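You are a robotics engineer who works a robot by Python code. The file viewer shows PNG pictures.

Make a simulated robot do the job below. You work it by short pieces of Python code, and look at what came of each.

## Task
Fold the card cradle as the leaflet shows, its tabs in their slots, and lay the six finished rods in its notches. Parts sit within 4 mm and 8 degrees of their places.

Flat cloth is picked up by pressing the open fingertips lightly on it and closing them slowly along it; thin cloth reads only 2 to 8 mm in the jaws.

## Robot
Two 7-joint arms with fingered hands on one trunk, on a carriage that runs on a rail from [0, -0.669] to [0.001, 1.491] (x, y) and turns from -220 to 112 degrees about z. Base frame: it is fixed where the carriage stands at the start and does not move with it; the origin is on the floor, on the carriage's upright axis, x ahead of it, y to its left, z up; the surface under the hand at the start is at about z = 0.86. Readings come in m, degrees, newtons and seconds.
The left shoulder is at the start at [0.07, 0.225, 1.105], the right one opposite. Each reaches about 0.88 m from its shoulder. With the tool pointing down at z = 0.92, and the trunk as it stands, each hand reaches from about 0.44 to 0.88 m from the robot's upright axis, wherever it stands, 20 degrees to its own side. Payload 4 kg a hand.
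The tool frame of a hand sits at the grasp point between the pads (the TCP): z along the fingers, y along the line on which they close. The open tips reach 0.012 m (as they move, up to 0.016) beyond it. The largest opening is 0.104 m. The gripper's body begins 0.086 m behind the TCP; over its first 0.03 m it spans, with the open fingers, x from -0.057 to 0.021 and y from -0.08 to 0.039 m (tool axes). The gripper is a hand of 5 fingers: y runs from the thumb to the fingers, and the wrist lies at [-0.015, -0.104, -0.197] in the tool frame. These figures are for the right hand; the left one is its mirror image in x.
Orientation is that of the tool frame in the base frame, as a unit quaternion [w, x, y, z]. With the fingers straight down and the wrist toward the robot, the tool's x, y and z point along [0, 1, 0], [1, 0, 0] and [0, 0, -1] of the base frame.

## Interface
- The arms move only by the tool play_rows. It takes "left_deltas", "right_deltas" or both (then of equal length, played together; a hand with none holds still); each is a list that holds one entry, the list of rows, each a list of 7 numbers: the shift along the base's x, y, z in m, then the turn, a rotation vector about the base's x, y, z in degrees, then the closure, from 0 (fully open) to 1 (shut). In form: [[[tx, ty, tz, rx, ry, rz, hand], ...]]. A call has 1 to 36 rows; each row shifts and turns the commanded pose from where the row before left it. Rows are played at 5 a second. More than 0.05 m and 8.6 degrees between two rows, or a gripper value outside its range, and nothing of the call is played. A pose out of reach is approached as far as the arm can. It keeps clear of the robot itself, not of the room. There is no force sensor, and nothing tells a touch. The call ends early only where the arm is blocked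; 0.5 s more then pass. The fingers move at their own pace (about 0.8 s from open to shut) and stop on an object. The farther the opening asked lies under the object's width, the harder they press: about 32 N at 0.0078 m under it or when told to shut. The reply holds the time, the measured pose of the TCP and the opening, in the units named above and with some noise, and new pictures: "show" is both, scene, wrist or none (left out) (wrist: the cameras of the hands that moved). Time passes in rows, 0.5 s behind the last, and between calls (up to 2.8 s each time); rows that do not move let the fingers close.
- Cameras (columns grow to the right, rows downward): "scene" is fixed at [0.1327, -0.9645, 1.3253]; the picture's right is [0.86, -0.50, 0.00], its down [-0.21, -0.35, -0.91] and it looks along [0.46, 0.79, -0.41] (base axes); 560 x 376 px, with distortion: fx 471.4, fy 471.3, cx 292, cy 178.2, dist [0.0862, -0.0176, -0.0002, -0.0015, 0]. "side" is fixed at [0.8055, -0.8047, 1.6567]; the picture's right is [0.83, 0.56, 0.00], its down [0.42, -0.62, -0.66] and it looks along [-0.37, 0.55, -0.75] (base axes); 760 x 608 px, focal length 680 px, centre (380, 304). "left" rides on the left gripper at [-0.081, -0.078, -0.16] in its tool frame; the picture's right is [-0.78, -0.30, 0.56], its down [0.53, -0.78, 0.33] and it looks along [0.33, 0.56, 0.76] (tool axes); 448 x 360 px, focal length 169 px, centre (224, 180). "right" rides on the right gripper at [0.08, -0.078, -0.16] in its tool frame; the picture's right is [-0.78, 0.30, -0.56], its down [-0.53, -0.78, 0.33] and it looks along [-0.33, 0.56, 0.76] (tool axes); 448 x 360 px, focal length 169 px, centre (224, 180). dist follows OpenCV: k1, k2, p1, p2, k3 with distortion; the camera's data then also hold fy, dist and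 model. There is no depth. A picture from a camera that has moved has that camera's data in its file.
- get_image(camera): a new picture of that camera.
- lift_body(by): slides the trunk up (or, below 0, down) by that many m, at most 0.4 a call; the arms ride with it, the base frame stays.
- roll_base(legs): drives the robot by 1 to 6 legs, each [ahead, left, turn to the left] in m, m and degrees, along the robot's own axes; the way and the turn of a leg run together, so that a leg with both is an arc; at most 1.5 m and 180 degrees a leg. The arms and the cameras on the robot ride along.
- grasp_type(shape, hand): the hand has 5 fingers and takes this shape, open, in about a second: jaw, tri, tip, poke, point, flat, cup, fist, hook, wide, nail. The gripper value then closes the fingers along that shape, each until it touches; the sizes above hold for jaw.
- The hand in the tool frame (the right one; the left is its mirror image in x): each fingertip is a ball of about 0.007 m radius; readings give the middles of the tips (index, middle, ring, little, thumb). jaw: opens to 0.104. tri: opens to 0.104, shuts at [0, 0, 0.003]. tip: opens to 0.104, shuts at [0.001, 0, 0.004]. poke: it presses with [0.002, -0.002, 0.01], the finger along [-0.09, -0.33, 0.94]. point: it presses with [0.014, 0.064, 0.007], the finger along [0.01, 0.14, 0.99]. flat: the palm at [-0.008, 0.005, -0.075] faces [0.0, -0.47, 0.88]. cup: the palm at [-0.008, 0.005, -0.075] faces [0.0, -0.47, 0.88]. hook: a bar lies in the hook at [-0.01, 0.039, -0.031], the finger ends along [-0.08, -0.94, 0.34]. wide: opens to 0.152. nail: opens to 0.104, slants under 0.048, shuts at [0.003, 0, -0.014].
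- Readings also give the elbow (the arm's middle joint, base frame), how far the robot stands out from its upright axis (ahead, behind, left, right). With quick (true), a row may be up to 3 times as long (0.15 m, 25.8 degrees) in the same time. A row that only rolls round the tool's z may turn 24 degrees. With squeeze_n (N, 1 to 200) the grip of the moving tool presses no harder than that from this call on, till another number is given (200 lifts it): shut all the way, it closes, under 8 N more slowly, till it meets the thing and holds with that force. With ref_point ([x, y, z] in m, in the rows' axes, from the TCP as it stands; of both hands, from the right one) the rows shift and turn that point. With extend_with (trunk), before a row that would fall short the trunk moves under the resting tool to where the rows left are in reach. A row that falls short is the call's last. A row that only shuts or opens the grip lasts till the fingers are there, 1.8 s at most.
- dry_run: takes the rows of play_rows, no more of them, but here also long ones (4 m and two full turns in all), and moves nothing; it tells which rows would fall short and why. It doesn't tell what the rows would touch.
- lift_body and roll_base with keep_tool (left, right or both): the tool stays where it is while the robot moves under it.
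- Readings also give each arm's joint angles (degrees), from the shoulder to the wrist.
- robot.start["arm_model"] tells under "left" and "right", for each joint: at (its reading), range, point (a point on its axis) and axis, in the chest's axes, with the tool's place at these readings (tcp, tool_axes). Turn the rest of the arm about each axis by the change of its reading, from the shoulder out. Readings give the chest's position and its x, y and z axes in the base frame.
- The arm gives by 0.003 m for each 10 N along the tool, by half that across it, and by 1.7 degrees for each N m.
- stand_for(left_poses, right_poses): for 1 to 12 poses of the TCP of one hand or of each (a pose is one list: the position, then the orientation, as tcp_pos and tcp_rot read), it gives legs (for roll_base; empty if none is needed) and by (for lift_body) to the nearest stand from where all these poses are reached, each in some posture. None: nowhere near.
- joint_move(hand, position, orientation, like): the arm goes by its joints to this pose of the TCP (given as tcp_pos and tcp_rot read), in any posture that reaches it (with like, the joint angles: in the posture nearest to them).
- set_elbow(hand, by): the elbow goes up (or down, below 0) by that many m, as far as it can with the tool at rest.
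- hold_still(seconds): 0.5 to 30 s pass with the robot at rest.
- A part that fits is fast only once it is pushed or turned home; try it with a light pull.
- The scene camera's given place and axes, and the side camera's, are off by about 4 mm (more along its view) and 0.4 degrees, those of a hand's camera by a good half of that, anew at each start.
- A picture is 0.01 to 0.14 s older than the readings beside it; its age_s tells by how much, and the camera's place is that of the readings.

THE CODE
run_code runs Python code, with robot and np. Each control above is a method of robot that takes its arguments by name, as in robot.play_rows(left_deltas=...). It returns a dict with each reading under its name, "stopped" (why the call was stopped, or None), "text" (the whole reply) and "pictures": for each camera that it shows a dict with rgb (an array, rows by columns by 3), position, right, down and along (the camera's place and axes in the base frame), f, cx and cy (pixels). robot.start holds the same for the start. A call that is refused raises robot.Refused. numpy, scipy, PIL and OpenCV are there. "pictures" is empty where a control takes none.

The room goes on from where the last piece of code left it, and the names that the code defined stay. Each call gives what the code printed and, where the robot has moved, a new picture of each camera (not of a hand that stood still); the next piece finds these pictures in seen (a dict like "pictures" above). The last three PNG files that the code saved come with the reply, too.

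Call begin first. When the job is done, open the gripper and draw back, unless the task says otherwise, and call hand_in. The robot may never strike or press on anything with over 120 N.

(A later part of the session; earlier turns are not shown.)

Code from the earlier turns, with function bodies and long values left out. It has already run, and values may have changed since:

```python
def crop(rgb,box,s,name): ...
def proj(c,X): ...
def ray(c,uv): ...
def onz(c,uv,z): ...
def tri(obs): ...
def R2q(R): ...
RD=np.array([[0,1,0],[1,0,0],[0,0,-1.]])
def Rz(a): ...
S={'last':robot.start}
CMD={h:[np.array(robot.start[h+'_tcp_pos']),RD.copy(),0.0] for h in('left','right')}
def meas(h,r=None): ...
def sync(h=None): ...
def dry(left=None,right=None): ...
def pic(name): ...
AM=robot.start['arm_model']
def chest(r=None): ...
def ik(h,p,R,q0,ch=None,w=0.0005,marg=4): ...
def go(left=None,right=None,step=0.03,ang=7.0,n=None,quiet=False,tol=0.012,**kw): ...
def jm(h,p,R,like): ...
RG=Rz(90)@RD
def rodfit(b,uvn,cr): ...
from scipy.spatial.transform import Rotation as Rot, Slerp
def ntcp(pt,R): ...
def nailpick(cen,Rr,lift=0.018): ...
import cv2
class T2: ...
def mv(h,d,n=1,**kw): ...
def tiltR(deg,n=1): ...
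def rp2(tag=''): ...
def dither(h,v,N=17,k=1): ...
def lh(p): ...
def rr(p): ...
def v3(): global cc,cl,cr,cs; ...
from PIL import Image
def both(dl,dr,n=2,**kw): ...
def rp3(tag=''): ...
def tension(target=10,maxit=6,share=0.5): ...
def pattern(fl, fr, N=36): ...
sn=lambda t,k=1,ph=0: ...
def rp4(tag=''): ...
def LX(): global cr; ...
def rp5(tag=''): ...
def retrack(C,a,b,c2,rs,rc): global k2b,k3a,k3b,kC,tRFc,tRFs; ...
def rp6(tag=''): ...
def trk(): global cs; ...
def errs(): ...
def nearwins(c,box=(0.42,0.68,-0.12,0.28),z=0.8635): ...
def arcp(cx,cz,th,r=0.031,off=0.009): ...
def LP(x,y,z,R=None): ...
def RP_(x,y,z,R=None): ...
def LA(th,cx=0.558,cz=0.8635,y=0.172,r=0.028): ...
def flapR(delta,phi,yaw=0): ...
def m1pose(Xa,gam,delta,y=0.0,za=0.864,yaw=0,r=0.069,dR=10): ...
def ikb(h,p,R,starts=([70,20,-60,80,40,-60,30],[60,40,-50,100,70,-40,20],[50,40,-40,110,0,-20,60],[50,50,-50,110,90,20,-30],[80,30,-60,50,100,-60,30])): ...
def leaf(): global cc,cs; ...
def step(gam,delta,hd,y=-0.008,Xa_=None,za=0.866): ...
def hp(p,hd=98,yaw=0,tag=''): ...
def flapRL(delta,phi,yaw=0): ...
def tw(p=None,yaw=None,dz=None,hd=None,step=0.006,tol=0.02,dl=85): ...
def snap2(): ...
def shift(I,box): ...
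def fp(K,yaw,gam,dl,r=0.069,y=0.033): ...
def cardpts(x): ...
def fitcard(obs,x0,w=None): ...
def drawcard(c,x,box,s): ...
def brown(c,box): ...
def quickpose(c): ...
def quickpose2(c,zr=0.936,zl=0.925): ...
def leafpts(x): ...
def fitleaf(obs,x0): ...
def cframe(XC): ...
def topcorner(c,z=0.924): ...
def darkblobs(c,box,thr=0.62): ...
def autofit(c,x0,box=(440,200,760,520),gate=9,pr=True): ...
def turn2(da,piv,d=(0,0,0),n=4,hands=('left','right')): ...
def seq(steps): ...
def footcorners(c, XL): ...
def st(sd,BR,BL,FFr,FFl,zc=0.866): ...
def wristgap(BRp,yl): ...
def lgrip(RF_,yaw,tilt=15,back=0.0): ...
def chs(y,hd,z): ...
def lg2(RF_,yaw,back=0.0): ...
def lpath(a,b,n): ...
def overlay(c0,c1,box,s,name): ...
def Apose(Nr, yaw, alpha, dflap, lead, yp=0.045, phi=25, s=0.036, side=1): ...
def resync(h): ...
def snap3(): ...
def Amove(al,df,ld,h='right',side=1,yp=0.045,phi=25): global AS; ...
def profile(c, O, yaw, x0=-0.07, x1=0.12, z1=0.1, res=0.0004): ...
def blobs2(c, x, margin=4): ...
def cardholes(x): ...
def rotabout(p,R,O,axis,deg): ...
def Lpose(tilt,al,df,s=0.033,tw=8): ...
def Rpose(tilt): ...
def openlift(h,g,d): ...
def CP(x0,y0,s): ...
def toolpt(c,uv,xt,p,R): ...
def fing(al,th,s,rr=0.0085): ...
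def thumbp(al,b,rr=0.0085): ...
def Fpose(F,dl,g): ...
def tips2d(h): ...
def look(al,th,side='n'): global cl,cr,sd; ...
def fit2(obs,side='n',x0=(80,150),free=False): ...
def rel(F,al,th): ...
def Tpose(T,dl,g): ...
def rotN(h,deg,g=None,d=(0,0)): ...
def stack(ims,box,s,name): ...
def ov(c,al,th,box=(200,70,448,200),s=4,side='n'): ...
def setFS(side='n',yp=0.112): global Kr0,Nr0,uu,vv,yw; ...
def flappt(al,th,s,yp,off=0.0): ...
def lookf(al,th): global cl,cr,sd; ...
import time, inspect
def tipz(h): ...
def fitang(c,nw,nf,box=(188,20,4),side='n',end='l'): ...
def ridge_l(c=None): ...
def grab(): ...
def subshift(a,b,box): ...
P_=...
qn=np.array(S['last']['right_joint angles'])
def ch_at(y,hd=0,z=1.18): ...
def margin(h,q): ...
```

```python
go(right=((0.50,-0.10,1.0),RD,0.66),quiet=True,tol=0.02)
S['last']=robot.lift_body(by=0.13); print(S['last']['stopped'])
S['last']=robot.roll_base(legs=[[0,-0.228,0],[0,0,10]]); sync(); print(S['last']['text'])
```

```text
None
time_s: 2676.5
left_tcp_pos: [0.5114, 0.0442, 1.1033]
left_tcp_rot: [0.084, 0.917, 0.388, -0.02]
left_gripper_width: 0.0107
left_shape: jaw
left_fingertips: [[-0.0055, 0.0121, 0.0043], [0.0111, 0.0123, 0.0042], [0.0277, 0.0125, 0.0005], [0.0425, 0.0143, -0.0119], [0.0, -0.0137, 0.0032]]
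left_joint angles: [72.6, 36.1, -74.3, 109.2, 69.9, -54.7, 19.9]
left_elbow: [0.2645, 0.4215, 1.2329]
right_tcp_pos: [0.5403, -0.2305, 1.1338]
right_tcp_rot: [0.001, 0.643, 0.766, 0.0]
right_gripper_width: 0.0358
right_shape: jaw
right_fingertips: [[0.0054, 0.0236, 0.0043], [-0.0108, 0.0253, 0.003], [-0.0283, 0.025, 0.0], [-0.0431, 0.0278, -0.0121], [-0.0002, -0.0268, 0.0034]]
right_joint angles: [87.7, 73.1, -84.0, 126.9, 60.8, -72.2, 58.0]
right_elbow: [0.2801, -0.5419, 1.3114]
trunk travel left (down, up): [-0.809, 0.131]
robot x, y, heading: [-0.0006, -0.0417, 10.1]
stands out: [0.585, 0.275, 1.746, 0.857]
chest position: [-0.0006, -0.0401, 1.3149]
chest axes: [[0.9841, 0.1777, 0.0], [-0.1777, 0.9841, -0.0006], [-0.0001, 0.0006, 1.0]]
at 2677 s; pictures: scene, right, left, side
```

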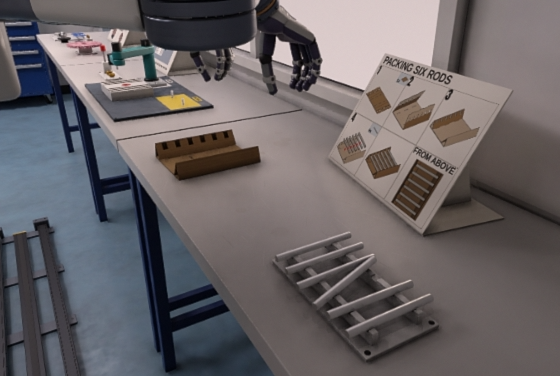

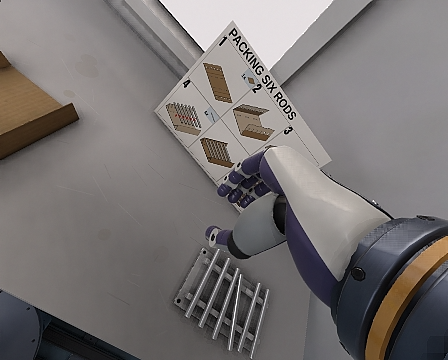

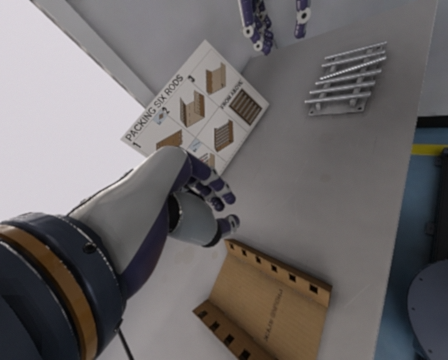

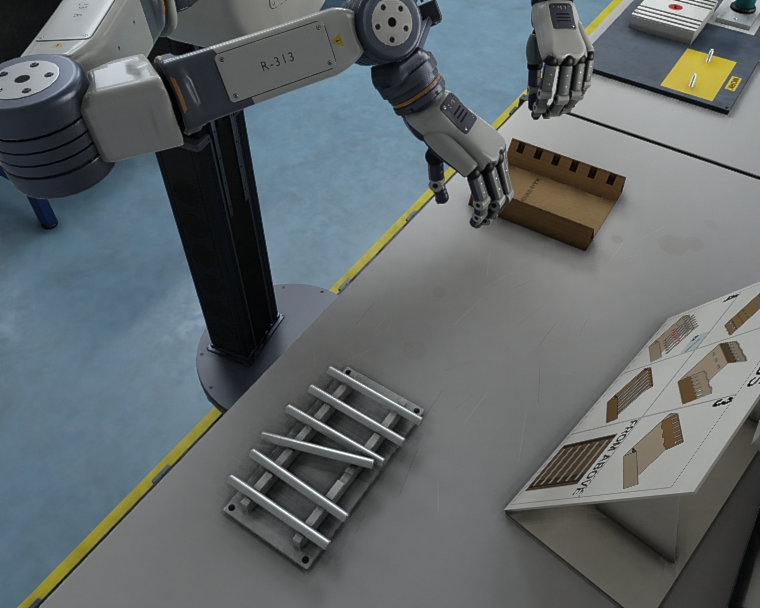

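```python
cr=pic('right'); sc=pic('scene')
crop(cr['rgb'],(150,60,270,190),8,'a.png')
crop(sc['rgb'],(325,100,465,235),7,'b.png')
print(np.round(RG,2))
Rlo=Rz(-55)@RD
dry(left=((0.46,0.33,1.05),Rlo,0.9),right=((0.511,-0.44,0.99),RG,0.66))
```

```text
[[-1.  0.  0.]
 [ 0.  1.  0.]
 [ 0.  0. -1.]]
every row is in reach
left fingertips at the last pose, as now bent (base frame): [[0.462, 0.316, 1.046], [0.476, 0.326, 1.046], [0.491, 0.335, 1.05], [0.503, 0.343, 1.062], [0.453, 0.34, 1.047]]
right fingertips at the last pose, as now bent (base frame): [[0.505, -0.418, 0.985], [0.522, -0.417, 0.985], [0.539, -0.417, 0.989], [0.554, -0.415, 1.001], [0.511, -0.468, 0.986]]
at 2677 s; pictures: scene, side, a.png, b.png
```

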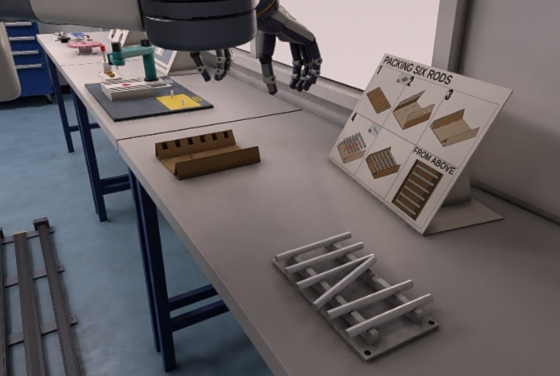

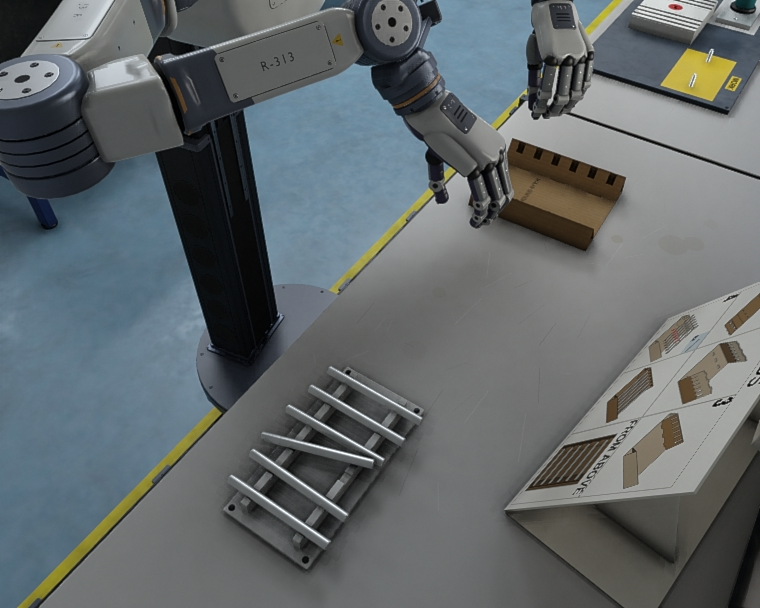

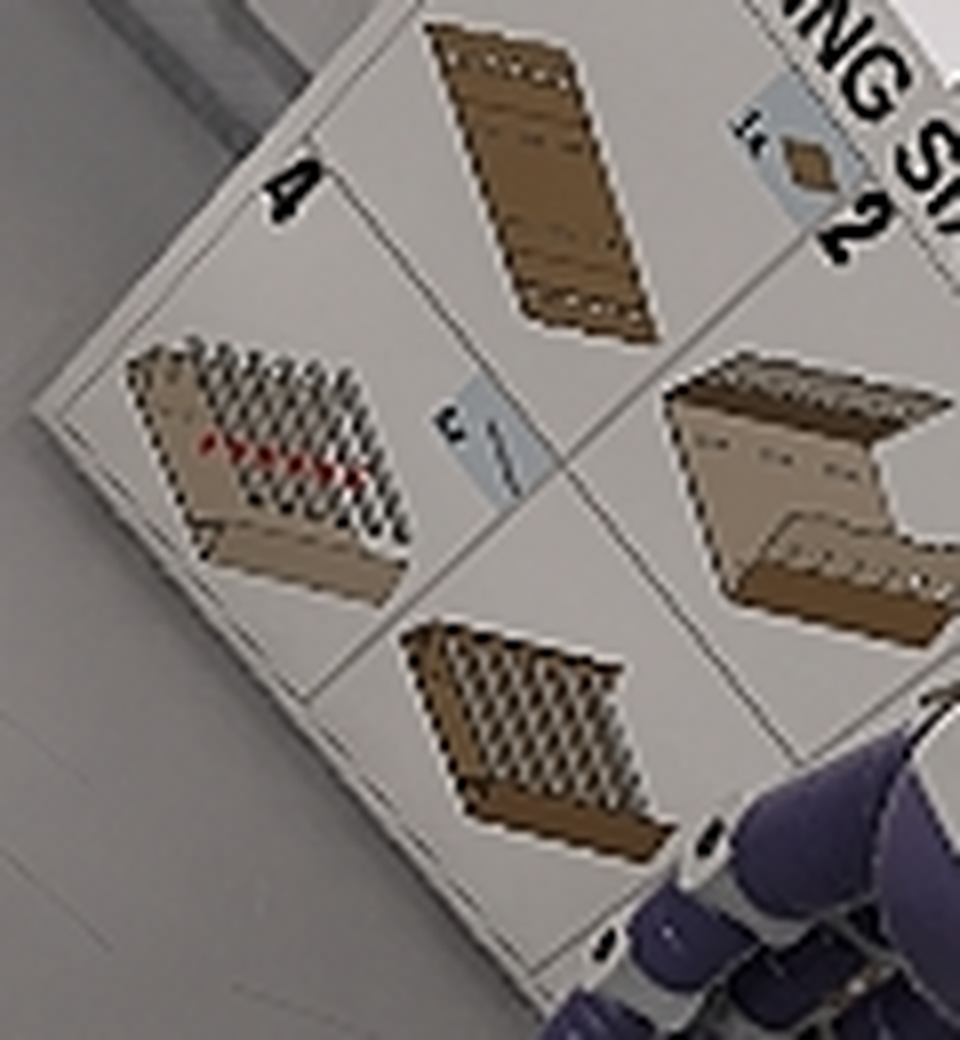

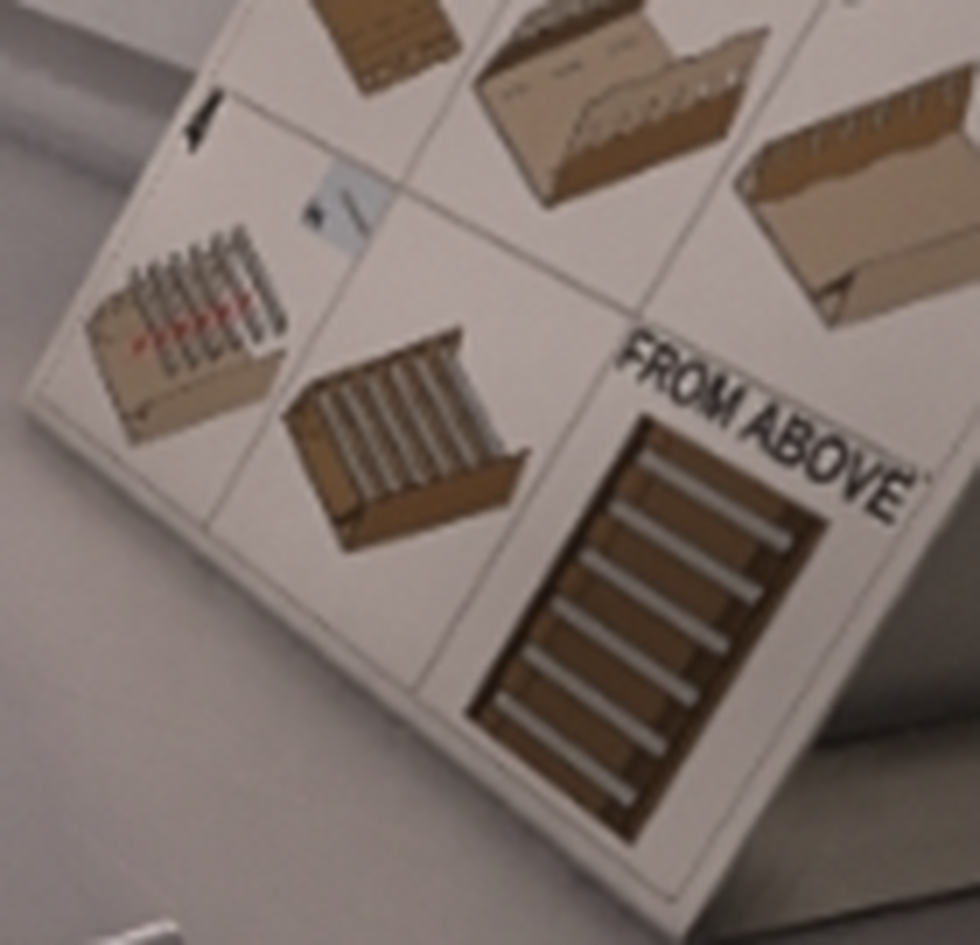

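```python
go(left=((0.46,0.33,1.05),Rlo,0.9),right=((0.511,-0.40,0.98),RG,0.66),quiet=True)
S['last']=robot.grasp_type(shape='tri',hand='right'); CMD['right'][2]=0.0
for g in (0.7,0.8,0.85,0.9,0.93,0.8):
    r=go(right=(CMD['right'][0],RG,g),n=3,quiet=True); print(g,r['right_gripper_width'],r['right_fingertips'])
print(r['right_joint angles'],errs())
cr=pic('right'); sd=pic('side'); sc=pic('scene')
Image.fromarray(cr['rgb']).resize((1344,1080),Image.LANCZOS).save('a.png')
```

```text
0.7 0.0294 [[0.0085, 0.022, 0.0039], [-0.0077, 0.022, 0.0032], [-0.0257, -0.007, -0.0561], [-0.0361, -0.0076, -0.0621], [-0.0005, -0.0206, 0.0027]]
0.8 0.0208 [[0.0082, 0.0171, 0.0024], [-0.01, 0.0168, 0.0032], [-0.0257, -0.007, -0.0561], [-0.037, -0.008, -0.0617], [-0.0002, -0.0142, 0.0015]]
0.85 0.0145 [[0.0083, 0.0147, 0.0043], [-0.0098, 0.0146, 0.0036], [-0.026, -0.0076, -0.0556], [-0.0366, -0.0079, -0.0624], [0.0, -0.0136, 0.0034]]
0.9 0.0114 [[0.0083, 0.013, 0.0045], [-0.0089, 0.0116, 0.0037], [-0.026, -0.0076, -0.0556], [-0.0366, -0.0079, -0.0624], [-0.0002, -0.013, 0.0013]]
0.93 0.0065 [[0.0082, 0.0106, 0.0041], [-0.0095, 0.0107, 0.0043], [-0.026, -0.0076, -0.0556], [-0.0366, -0.0079, -0.0624], [0.0004, -0.0128, 0.0028]]
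0.8 0.0183 [[0.0075, 0.0167, 0.0047], [-0.0085, 0.0186, 0.004], [-0.026, -0.0076, -0.0556], [-0.0366, -0.0079, -0.0624], [-0.0011, -0.0172, 0.0036]]
[68.0, 81.5, -88.6, 86.3, 128.3, -64.6, -90.9] [array([-0.1, -2.2,  1.4]), array([ 0.2, -2. , -0.3])]
at 2689 s; pictures: scene, right, left, side, a.png
```

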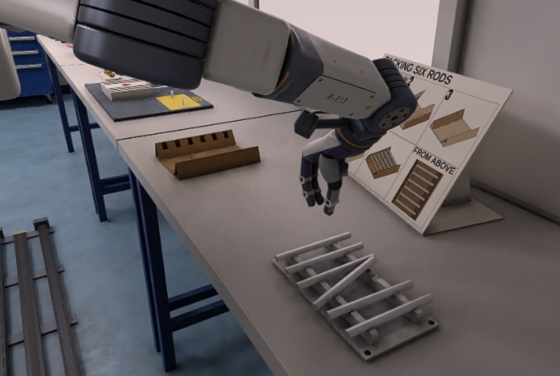

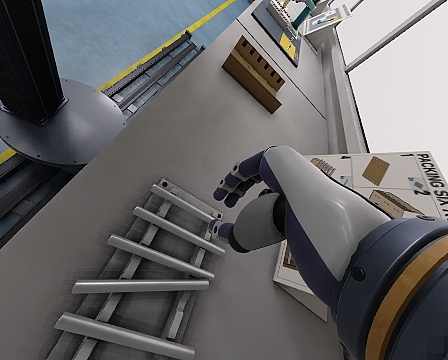

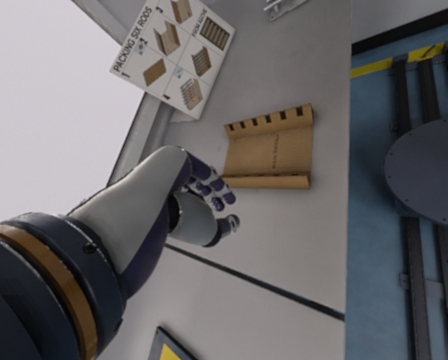

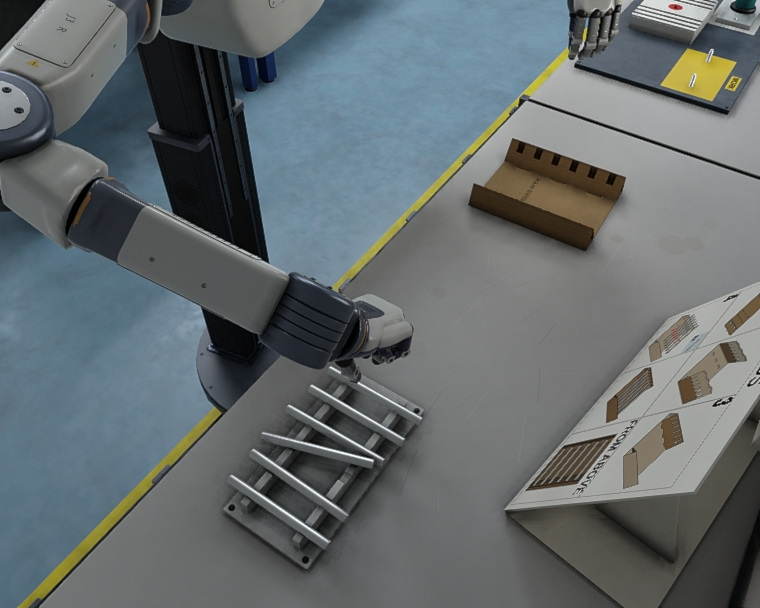

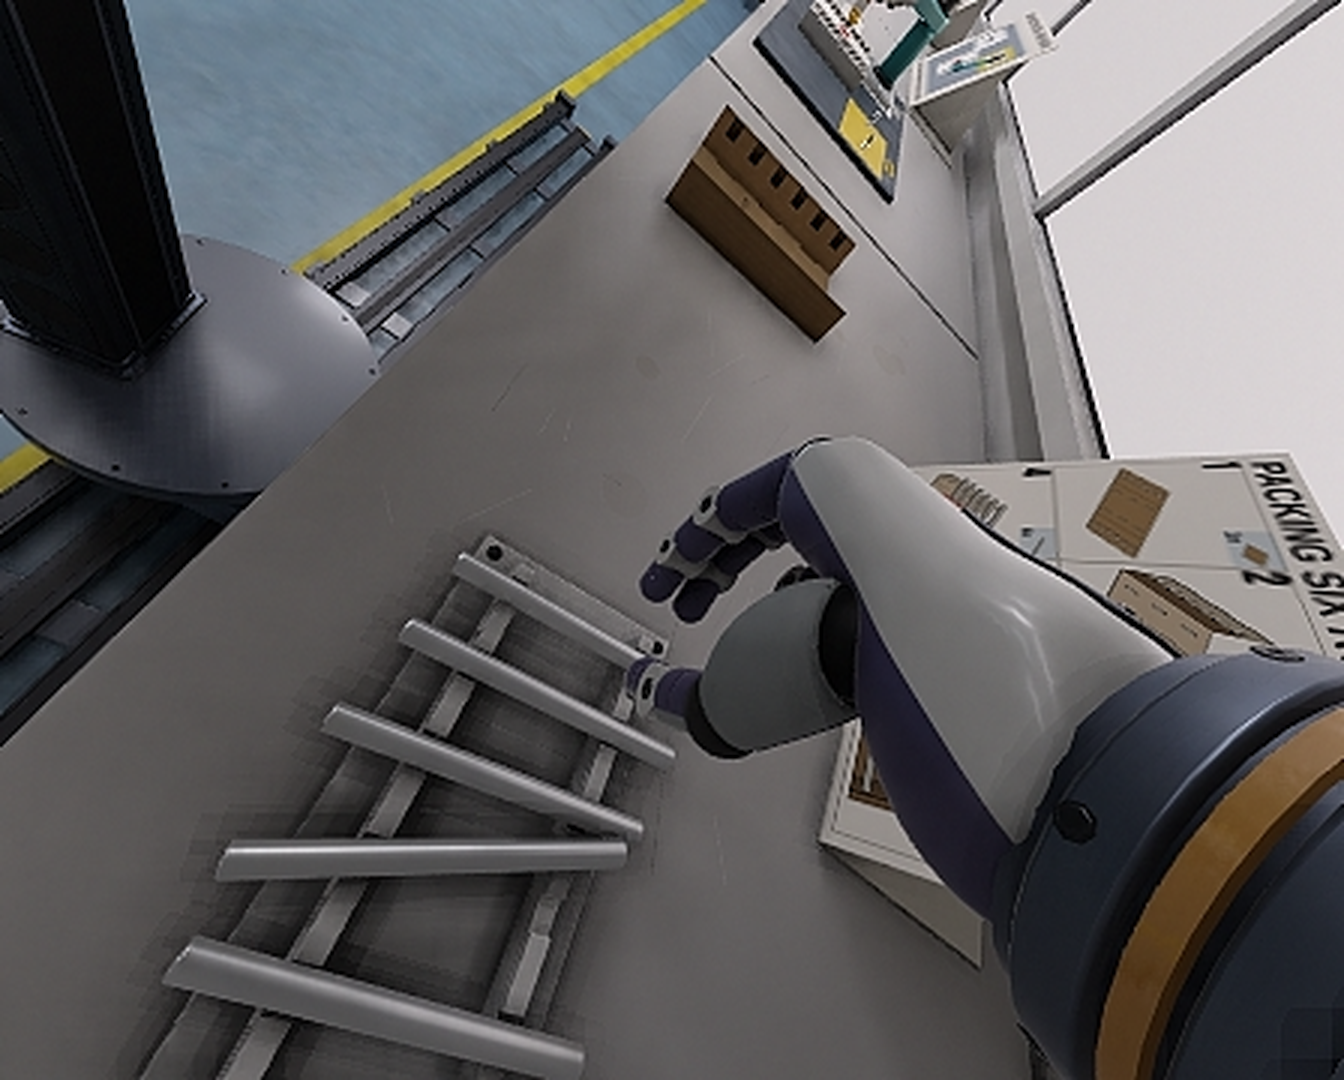

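```python
crop(sd['rgb'],(215,355,435,575),5,'b.png')
crop(sc['rgb'],(265,220,445,370),6,'c.png')
crop(cr['rgb'],(45,170,245,360),5.5,'a.png')
```

```text
at 2689 s; pictures: b.png, c.png, a.png
```

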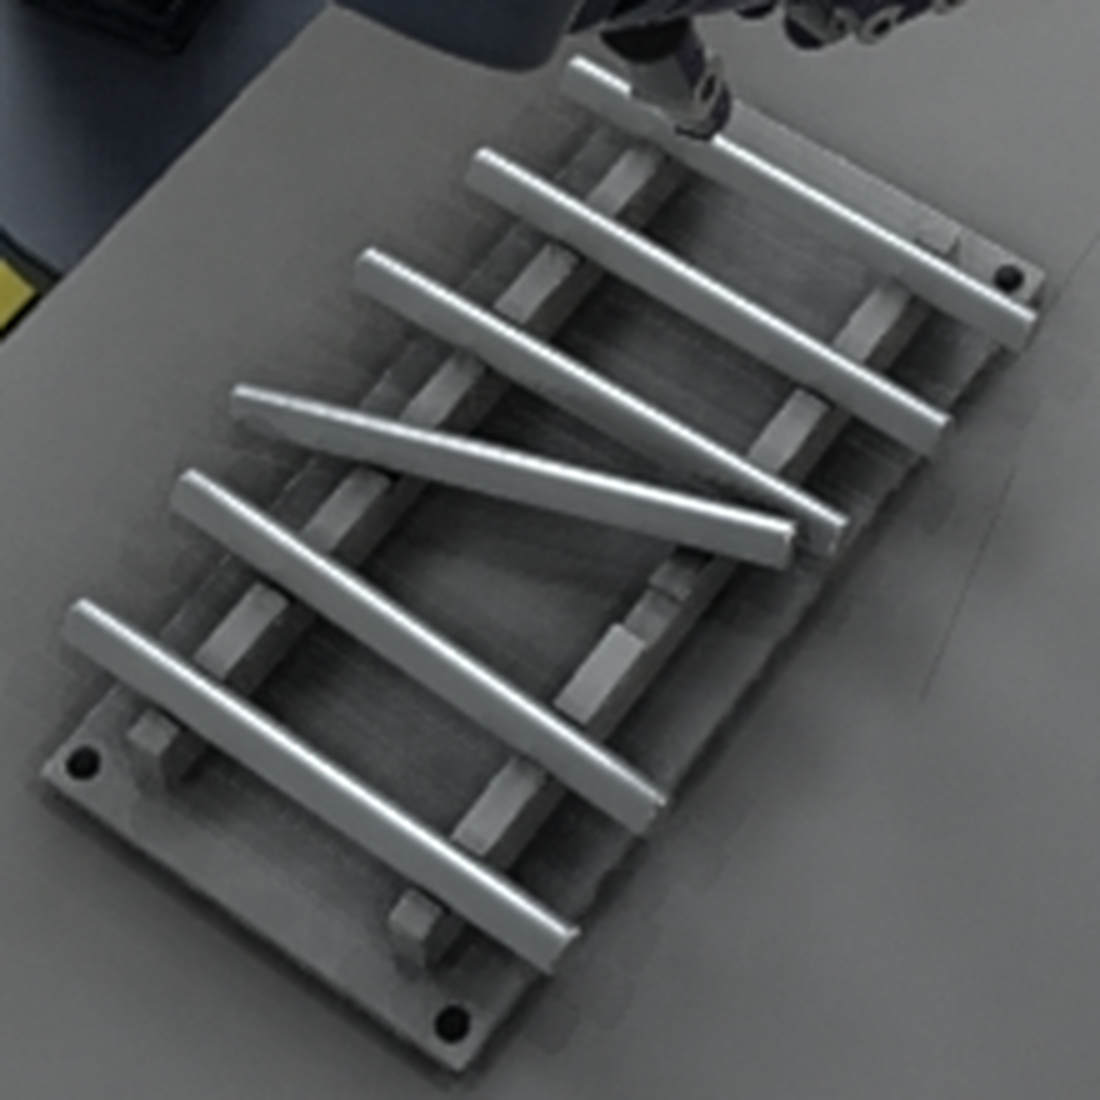

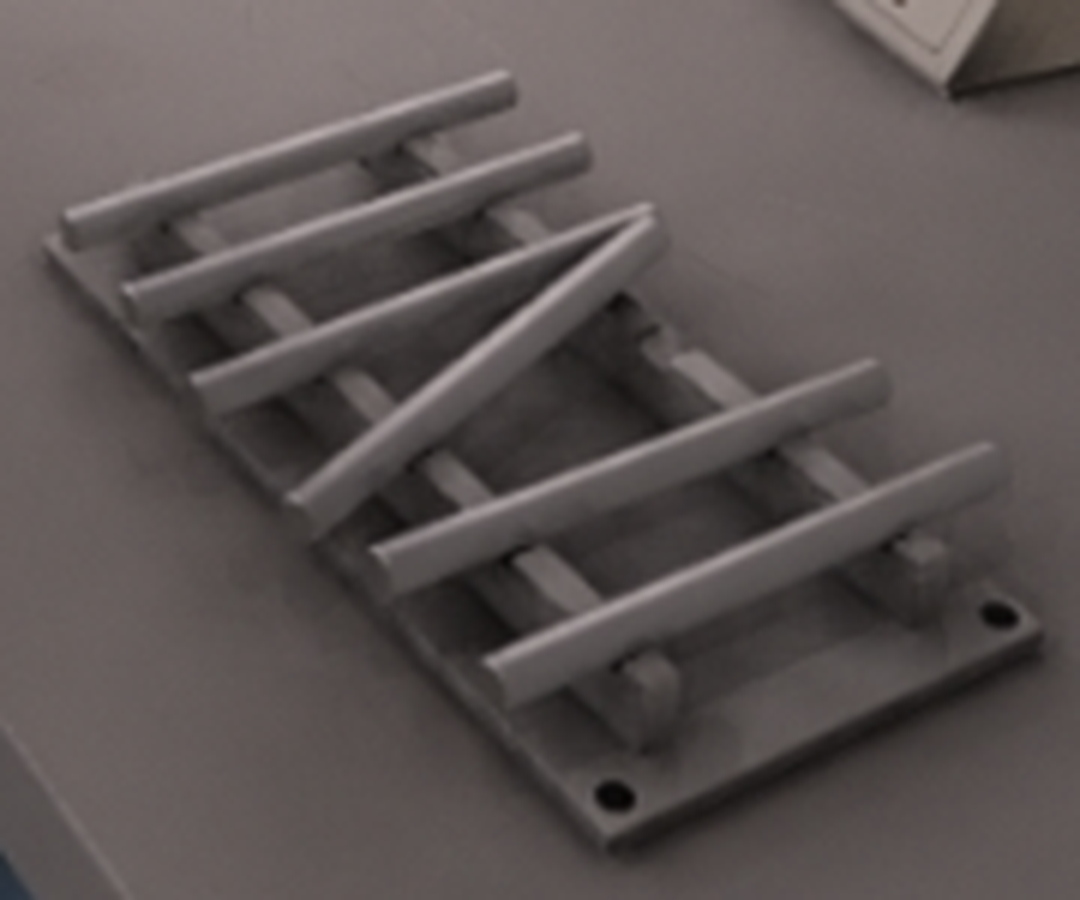

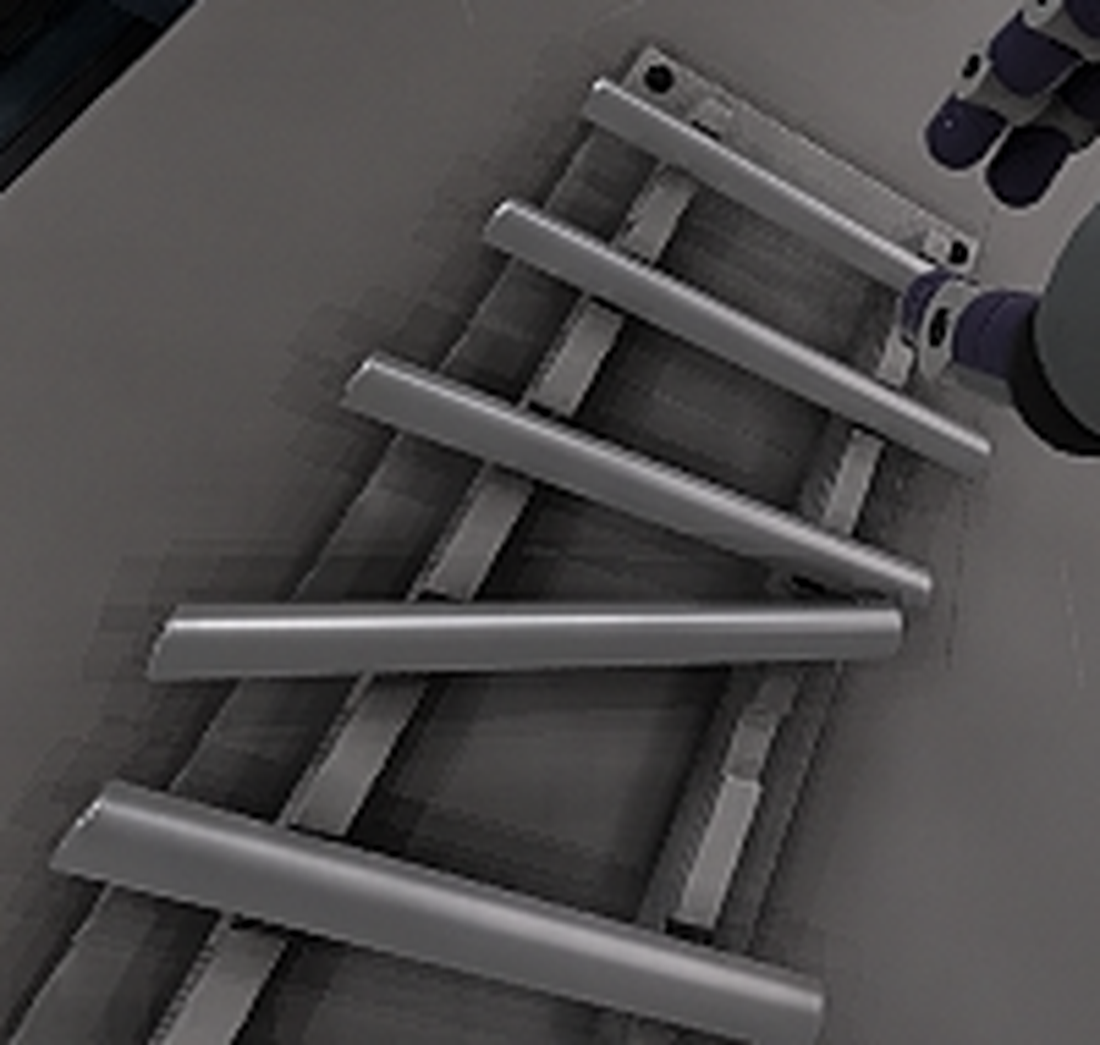

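```python
ms=CP(215,355,5); mc=CP(265,220,6); mr=CP(45,170,5.5)
E={1:[((570,77),(70,228),(593,100)),((1026,330),(510,88),None)],
   2:[((474,166),(133,303),(497,222)),((940,438),(585,150),(983,458))],
   3:[((362,268),(205,395),(358,381)),((839,537),(655,224),(925,592))],
   4:[((236,404),(303,517),(163,644)),((789,545),(655,232),(897,634))],
   5:[((181,489),(386,570),(79,826)),((652,817),(880,381),(817,1017))],
   6:[((73,619),(499,680),None),((564,951),(998,465),None)]}
RODS={}
for k,v in E.items():
    ends=[]
    for s_,c_,r_ in v:
        ob=[(sd,ms(*s_)),(sc,mc(*c_))]+([(cr,mr(*r_))] if r_ else [])
        X,res=tri(ob); ends.append(X)
        print(k,np.round(X,4),res, 'cr@.887',np.round(onz(cr,mr(*r_),0.887),4) if r_ else '', 'sd@.887',np.round(onz(sd,ms(*s_),0.887),4))
    RODS[k]=np.array(ends); print('   len',np.round(np.linalg.norm(ends[1]-ends[0]),4),'mid',np.round(np.mean(ends,0),4))
```

```text
1 [ 0.4385 -0.3837  0.8891] [array([1. , 0.5]), array([-0.9, -0.9]), array([-1.1,  0.9])] cr@.887 [ 0.4391 -0.381   0.887 ] sd@.887 [ 0.4358 -0.3826  0.887 ]
1 [ 0.5861 -0.3852  0.8899] [array([-0.1,  1.7]), array([-1. , -0.8])] cr@.887  sd@.887 [ 0.584  -0.3813  0.887 ]
   len 0.1476 mid [ 0.5123 -0.3844  0.8895]
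2 [ 0.4355 -0.4227  0.8896] [array([1.2, 0.9]), array([-1.3, -1. ]), array([-1.3,  1.2])] cr@.887 [ 0.4361 -0.42    0.887 ] sd@.887 [ 0.4319 -0.4211  0.887 ]
2 [ 0.585  -0.4218  0.8891] [array([1.3, 0.7]), array([-1.2, -1.1]), array([-1.1,  1.3])] cr@.887 [ 0.5877 -0.4187  0.887 ] sd@.887 [ 0.5825 -0.4209  0.887 ]
   len 0.1496 mid [ 0.5103 -0.4222  0.8894]
3 [ 0.4309 -0.4649  0.8894] [array([1.3, 1. ]), array([-2.2, -1. ]), array([-1.1,  2.2])] cr@.887 [ 0.4305 -0.4622  0.887 ] sd@.887 [ 0.4273 -0.4635  0.887 ]
3 [ 0.5794 -0.4596  0.8881] [array([1.5, 1.3]), array([-1.5, -1.3]), array([-1.4,  1.4])] cr@.887 [ 0.5817 -0.457   0.887 ] sd@.887 [ 0.5766 -0.4586  0.887 ]
   len 0.1487 mid [ 0.5052 -0.4622  0.8888]
4 [ 0.4287 -0.5147  0.8874] [array([0.9, 1.2]), array([-1.8, -0.8]), array([-1. ,  1.9])] cr@.887 [ 0.4285 -0.5132  0.887 ] sd@.887 [ 0.4264 -0.5138  0.887 ]
4 [ 0.5714 -0.4706  0.894 ] [array([1.2, 0.8]), array([-0.8, -1. ]), array([-1.4,  0.9])] cr@.887 [ 0.5772 -0.4686  0.887 ] sd@.887 [ 0.5675 -0.4674  0.887 ]
   len 0.1496 mid [ 0.5001 -0.4926  0.8907]
5 [ 0.4341 -0.541   0.8886] [array([1.4, 1.1]), array([-2. , -0.6]), array([-2.,  3.])] cr@.887 [ 0.4341 -0.5392  0.887 ] sd@.887 [ 0.4308 -0.5403  0.887 ]
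5 [ 0.5834 -0.5441  0.8885] [array([1.9, 0.7]), array([-0.9, -1. ]), array([-2.1,  2. ])] cr@.887 [ 0.5865 -0.5424  0.887 ] sd@.887 [ 0.5806 -0.5441  0.887 ]
   len 0.1494 mid [ 0.5088 -0.5426  0.8885]
6 [ 0.4353 -0.585   0.8911] [array([-0.2,  1.2]), array([-0.9, -0.8])] cr@.887  sd@.887 [ 0.4324 -0.5824  0.887 ]
6 [ 0.5839 -0.5835  0.8889] [array([-0.2,  1.3]), array([-0.9, -0.7])] cr@.887  sd@.887 [ 0.5827 -0.5815  0.887 ]
   len 0.1486 mid [ 0.5096 -0.5842  0.89  ]
at 2689 s; pictures: none, as the robot has not moved
```

```python
OFF={'right':np.zeros(3),'left':np.zeros(3)}
def goc(h,p,R,g,it=1,**kw):
    p=np.array(p,float)
    go(**{h:(p-OFF[h],R,g)},quiet=True,**kw)
    for _ in range(it):
        e=meas(h)[0]-p
        if np.linalg.norm(e)<0.001: break
        OFF[h]=OFF[h]+0.8*e
        go(**{h:(p-OFF[h],R,g)},n=1,quiet=True)
    pm,Rm_=meas(h); print('at',np.round(pm,4),'err',np.round((pm-p)*1000,1),'rot err',np.round(np.degrees(Rot.from_matrix(Rm_@R.T).as_rotvec()),1),'w',S['last'][h+'_gripper_width'])
def tipsw(h):
    p,R=meas(h); return np.round(p+np.array(S['last'][h+'_fingertips'])@R.T,4)
def drawrod(im,c,A,B,box,s,col=(0,255,0),r=0.005):
    u=lambda X:tuple(int(round(v)) for v in (proj(c,X)+0.5-np.array(box[:2]))*s)
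    d=(B-A)/np.linalg.norm(B-A); n=np.cross(d,(A+B)/2-np.array(c['position'])); n/=np.linalg.norm(n); m=np.cross(n,d)
    for sg in (1,-1): cv2.line(im,u(A+sg*r*n),u(B+sg*r*n),col,1)
    for X in (A,B):
        pts=np.array([u(X+r*(np.cos(t)*n+np.sin(t)*m)) for t in np.linspace(0,2*np.pi,17)]); cv2.polylines(im,[pts],True,col,1)
def zim(c,box,s): return np.array(Image.fromarray(c['rgb']).crop(box).resize((int((box[2]-box[0])*s),int((box[3]-box[1])*s)),Image.LANCZOS))
goc('right',(0.512,-0.383,0.915),RG,0.8)
goc('right',(0.512,-0.383,0.8905),RG,0.8,step=0.01)
print(tipsw('right')[[0,1,4]])
cr=pic('right'); sc=pic('scene'); sd=pic('side')
box=(140,140,320,300); im=zim(cr,box,6); drawrod(im,cr,*RODS[1],box,6); Image.fromarray(im).save('a.png')
crop(sc['rgb'],(265,200,385,300),9,'c.png')
```

```text
at [ 0.5122 -0.3841  0.915 ] err [ 0.2 -1.1  0. ] rot err [-0.  -0.2 -0.1] w 0.0184
at [ 0.5109 -0.3832  0.8901] err [-1.1 -0.2 -0.4] rot err [-0.  -0.2 -0.1] w 0.0184
[[ 0.5035 -0.3665  0.8854]
 [ 0.5195 -0.3646  0.8861]
 [ 0.512  -0.4004  0.8865]]
at 2692 s; pictures: scene, right, side, a.png, c.png
```

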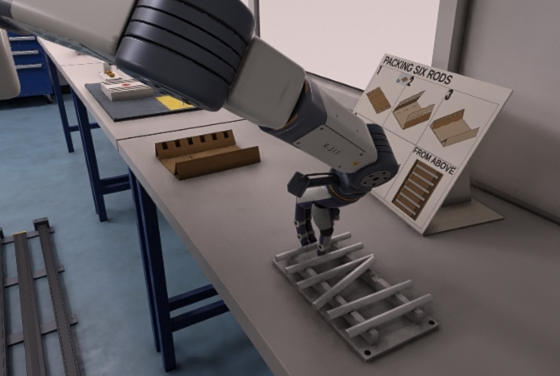

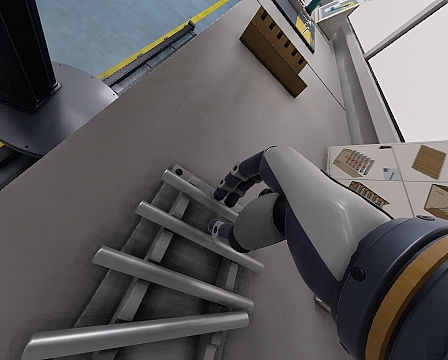

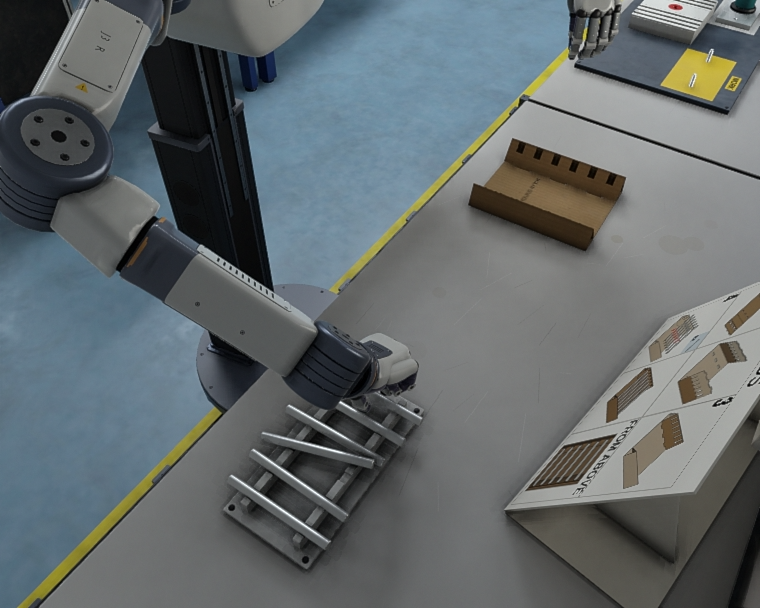

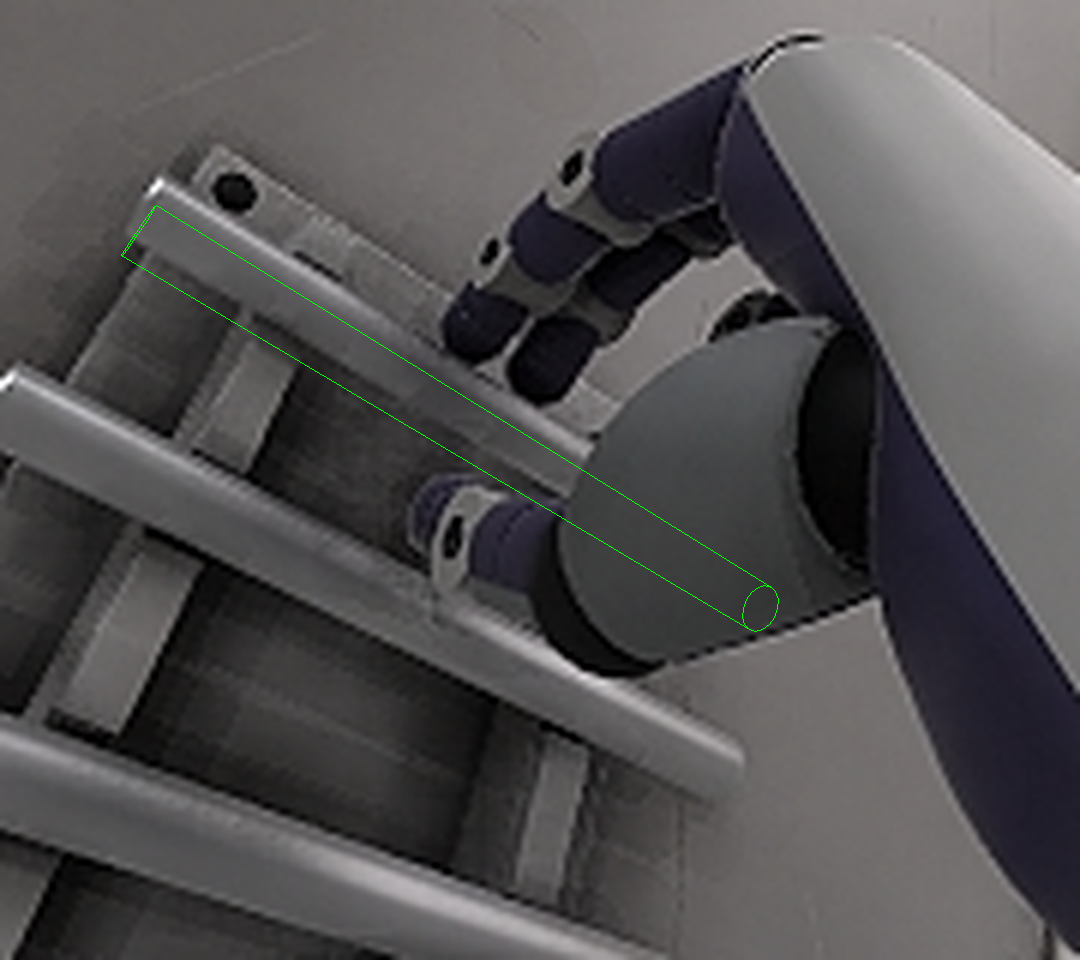

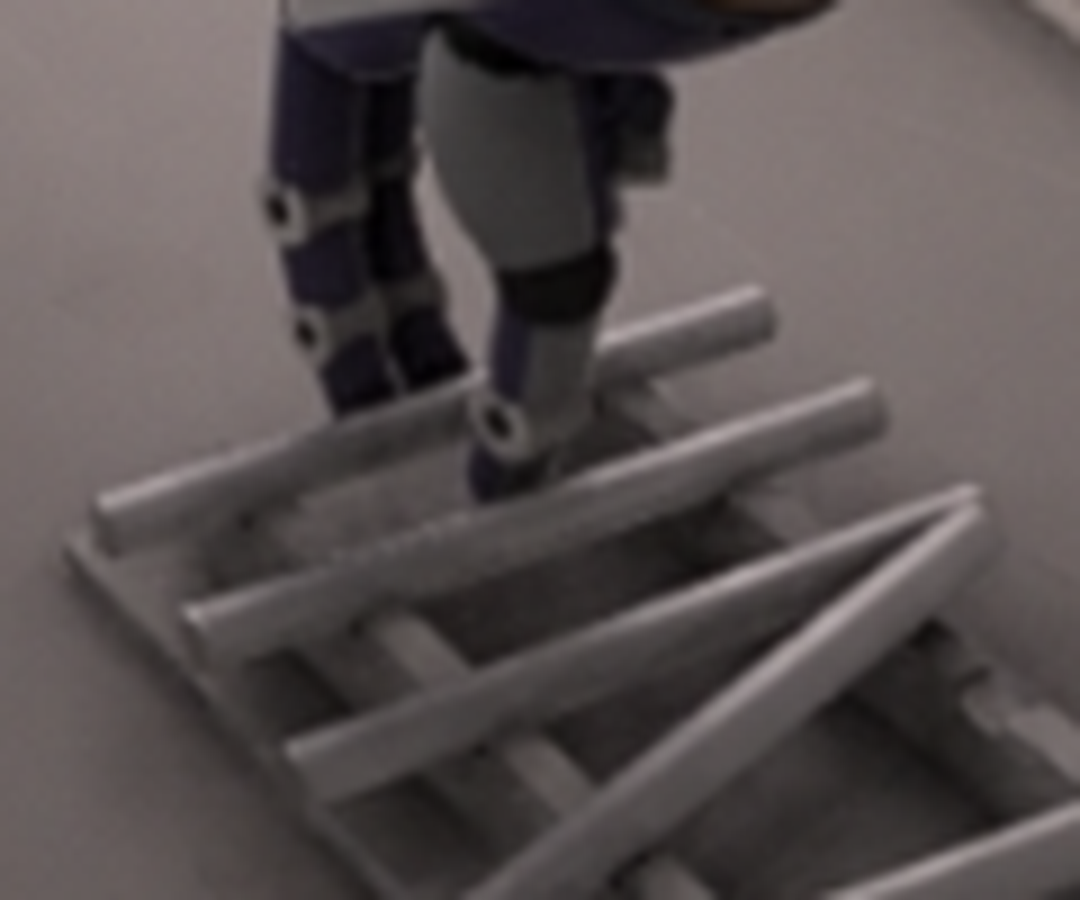

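```python
m=CP(140,140,6)
old=np.array([0.5112,-0.402,0.9797])+RG@np.array([0.08,-0.078,-0.16])
def tri2(rays):
    A=np.zeros((3,3)); b=np.zeros(3)
    for o,d in rays:
        d=d/np.linalg.norm(d); M=np.eye(3)-np.outer(d,d); A+=M; b+=M@o
    X=np.linalg.solve(A,b); return np.round(X,4),[round(np.linalg.norm(np.cross(X-o,d/np.linalg.norm(d)))*1000,1) for o,d in rays]
for P0_,uv in [((0.4391,-0.381,0.887),(144,208)),((0.5877,-0.4187,0.887),(735,780))]:
    print(tri2([(old,np.array(P0_)-old),(np.array(cr['position']),np.array(ray(cr,m(*uv))))]), onz(cr,m(*uv),0.887))
T=tipsw('right')
for i in (0,1,4): print(np.round((proj(cr,T[i])+0.5-np.array([140,140]))*6))
```

```text
(array([ 0.4376, -0.3881,  0.9053]), [np.float64(0.9), np.float64(0.9)]) [ 0.43747855 -0.37879977  0.887     ]
(array([ 0.5842, -0.42  ,  0.8927]), [np.float64(0.1), np.float64(0.1)]) [ 0.58977071 -0.41838617  0.887     ]
[470. 346.]
[536. 376.]
[451. 522.]
at 2692 s; pictures: none, as the robot has not moved
```

```python
goc('right',(0.5115,-0.3825,0.8908),RG,0.8,n=1)
p,R,g=CMD['right']
r=go(right=(p,R,1.0),n=1,quiet=True,squeeze_n=6); r=go(right=(p,R,1.0),n=4,quiet=True)
print(r['right_gripper_width'],r['right_fingertips'],errs())
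c0=pic('right')
mv('right',[0,0,0.016],n=4); r=S['last']; print(r['right_gripper_width'],r['right_fingertips'],errs())
cr=pic('right'); sc=pic('scene'); sd=pic('side')
stack([c0['rgb'],cr['rgb']],(150,150,290,250),6,'a.png')
crop(sc['rgb'],(265,190,385,290),9,'c.png')
```

```text
at [ 0.5123 -0.3836  0.8917] err [ 0.8 -1.1  0.9] rot err [-0.  -0.2 -0.1] w 0.0184
0.0078 [[0.0101, 0.0118, 0.0048], [-0.0084, 0.0113, 0.0039], [-0.0253, -0.0051, -0.0653], [-0.0371, -0.006, -0.0709], [0.0005, -0.0097, 0.0026]] [array([-0.1, -1.9,  1.3]), array([-0.5, -0.7, -1.2])]
0.0078 [[0.0094, 0.0115, 0.0039], [-0.0084, 0.0113, 0.0039], [-0.0249, -0.0039, -0.066], [-0.0371, -0.006, -0.0709], [0.0002, -0.0112, 0.0028]] [array([ 0. , -2.3,  1.4]), array([-1. , -1.1, -1.7])]
at 2696 s; pictures: scene, right, side, a.png, c.png
```

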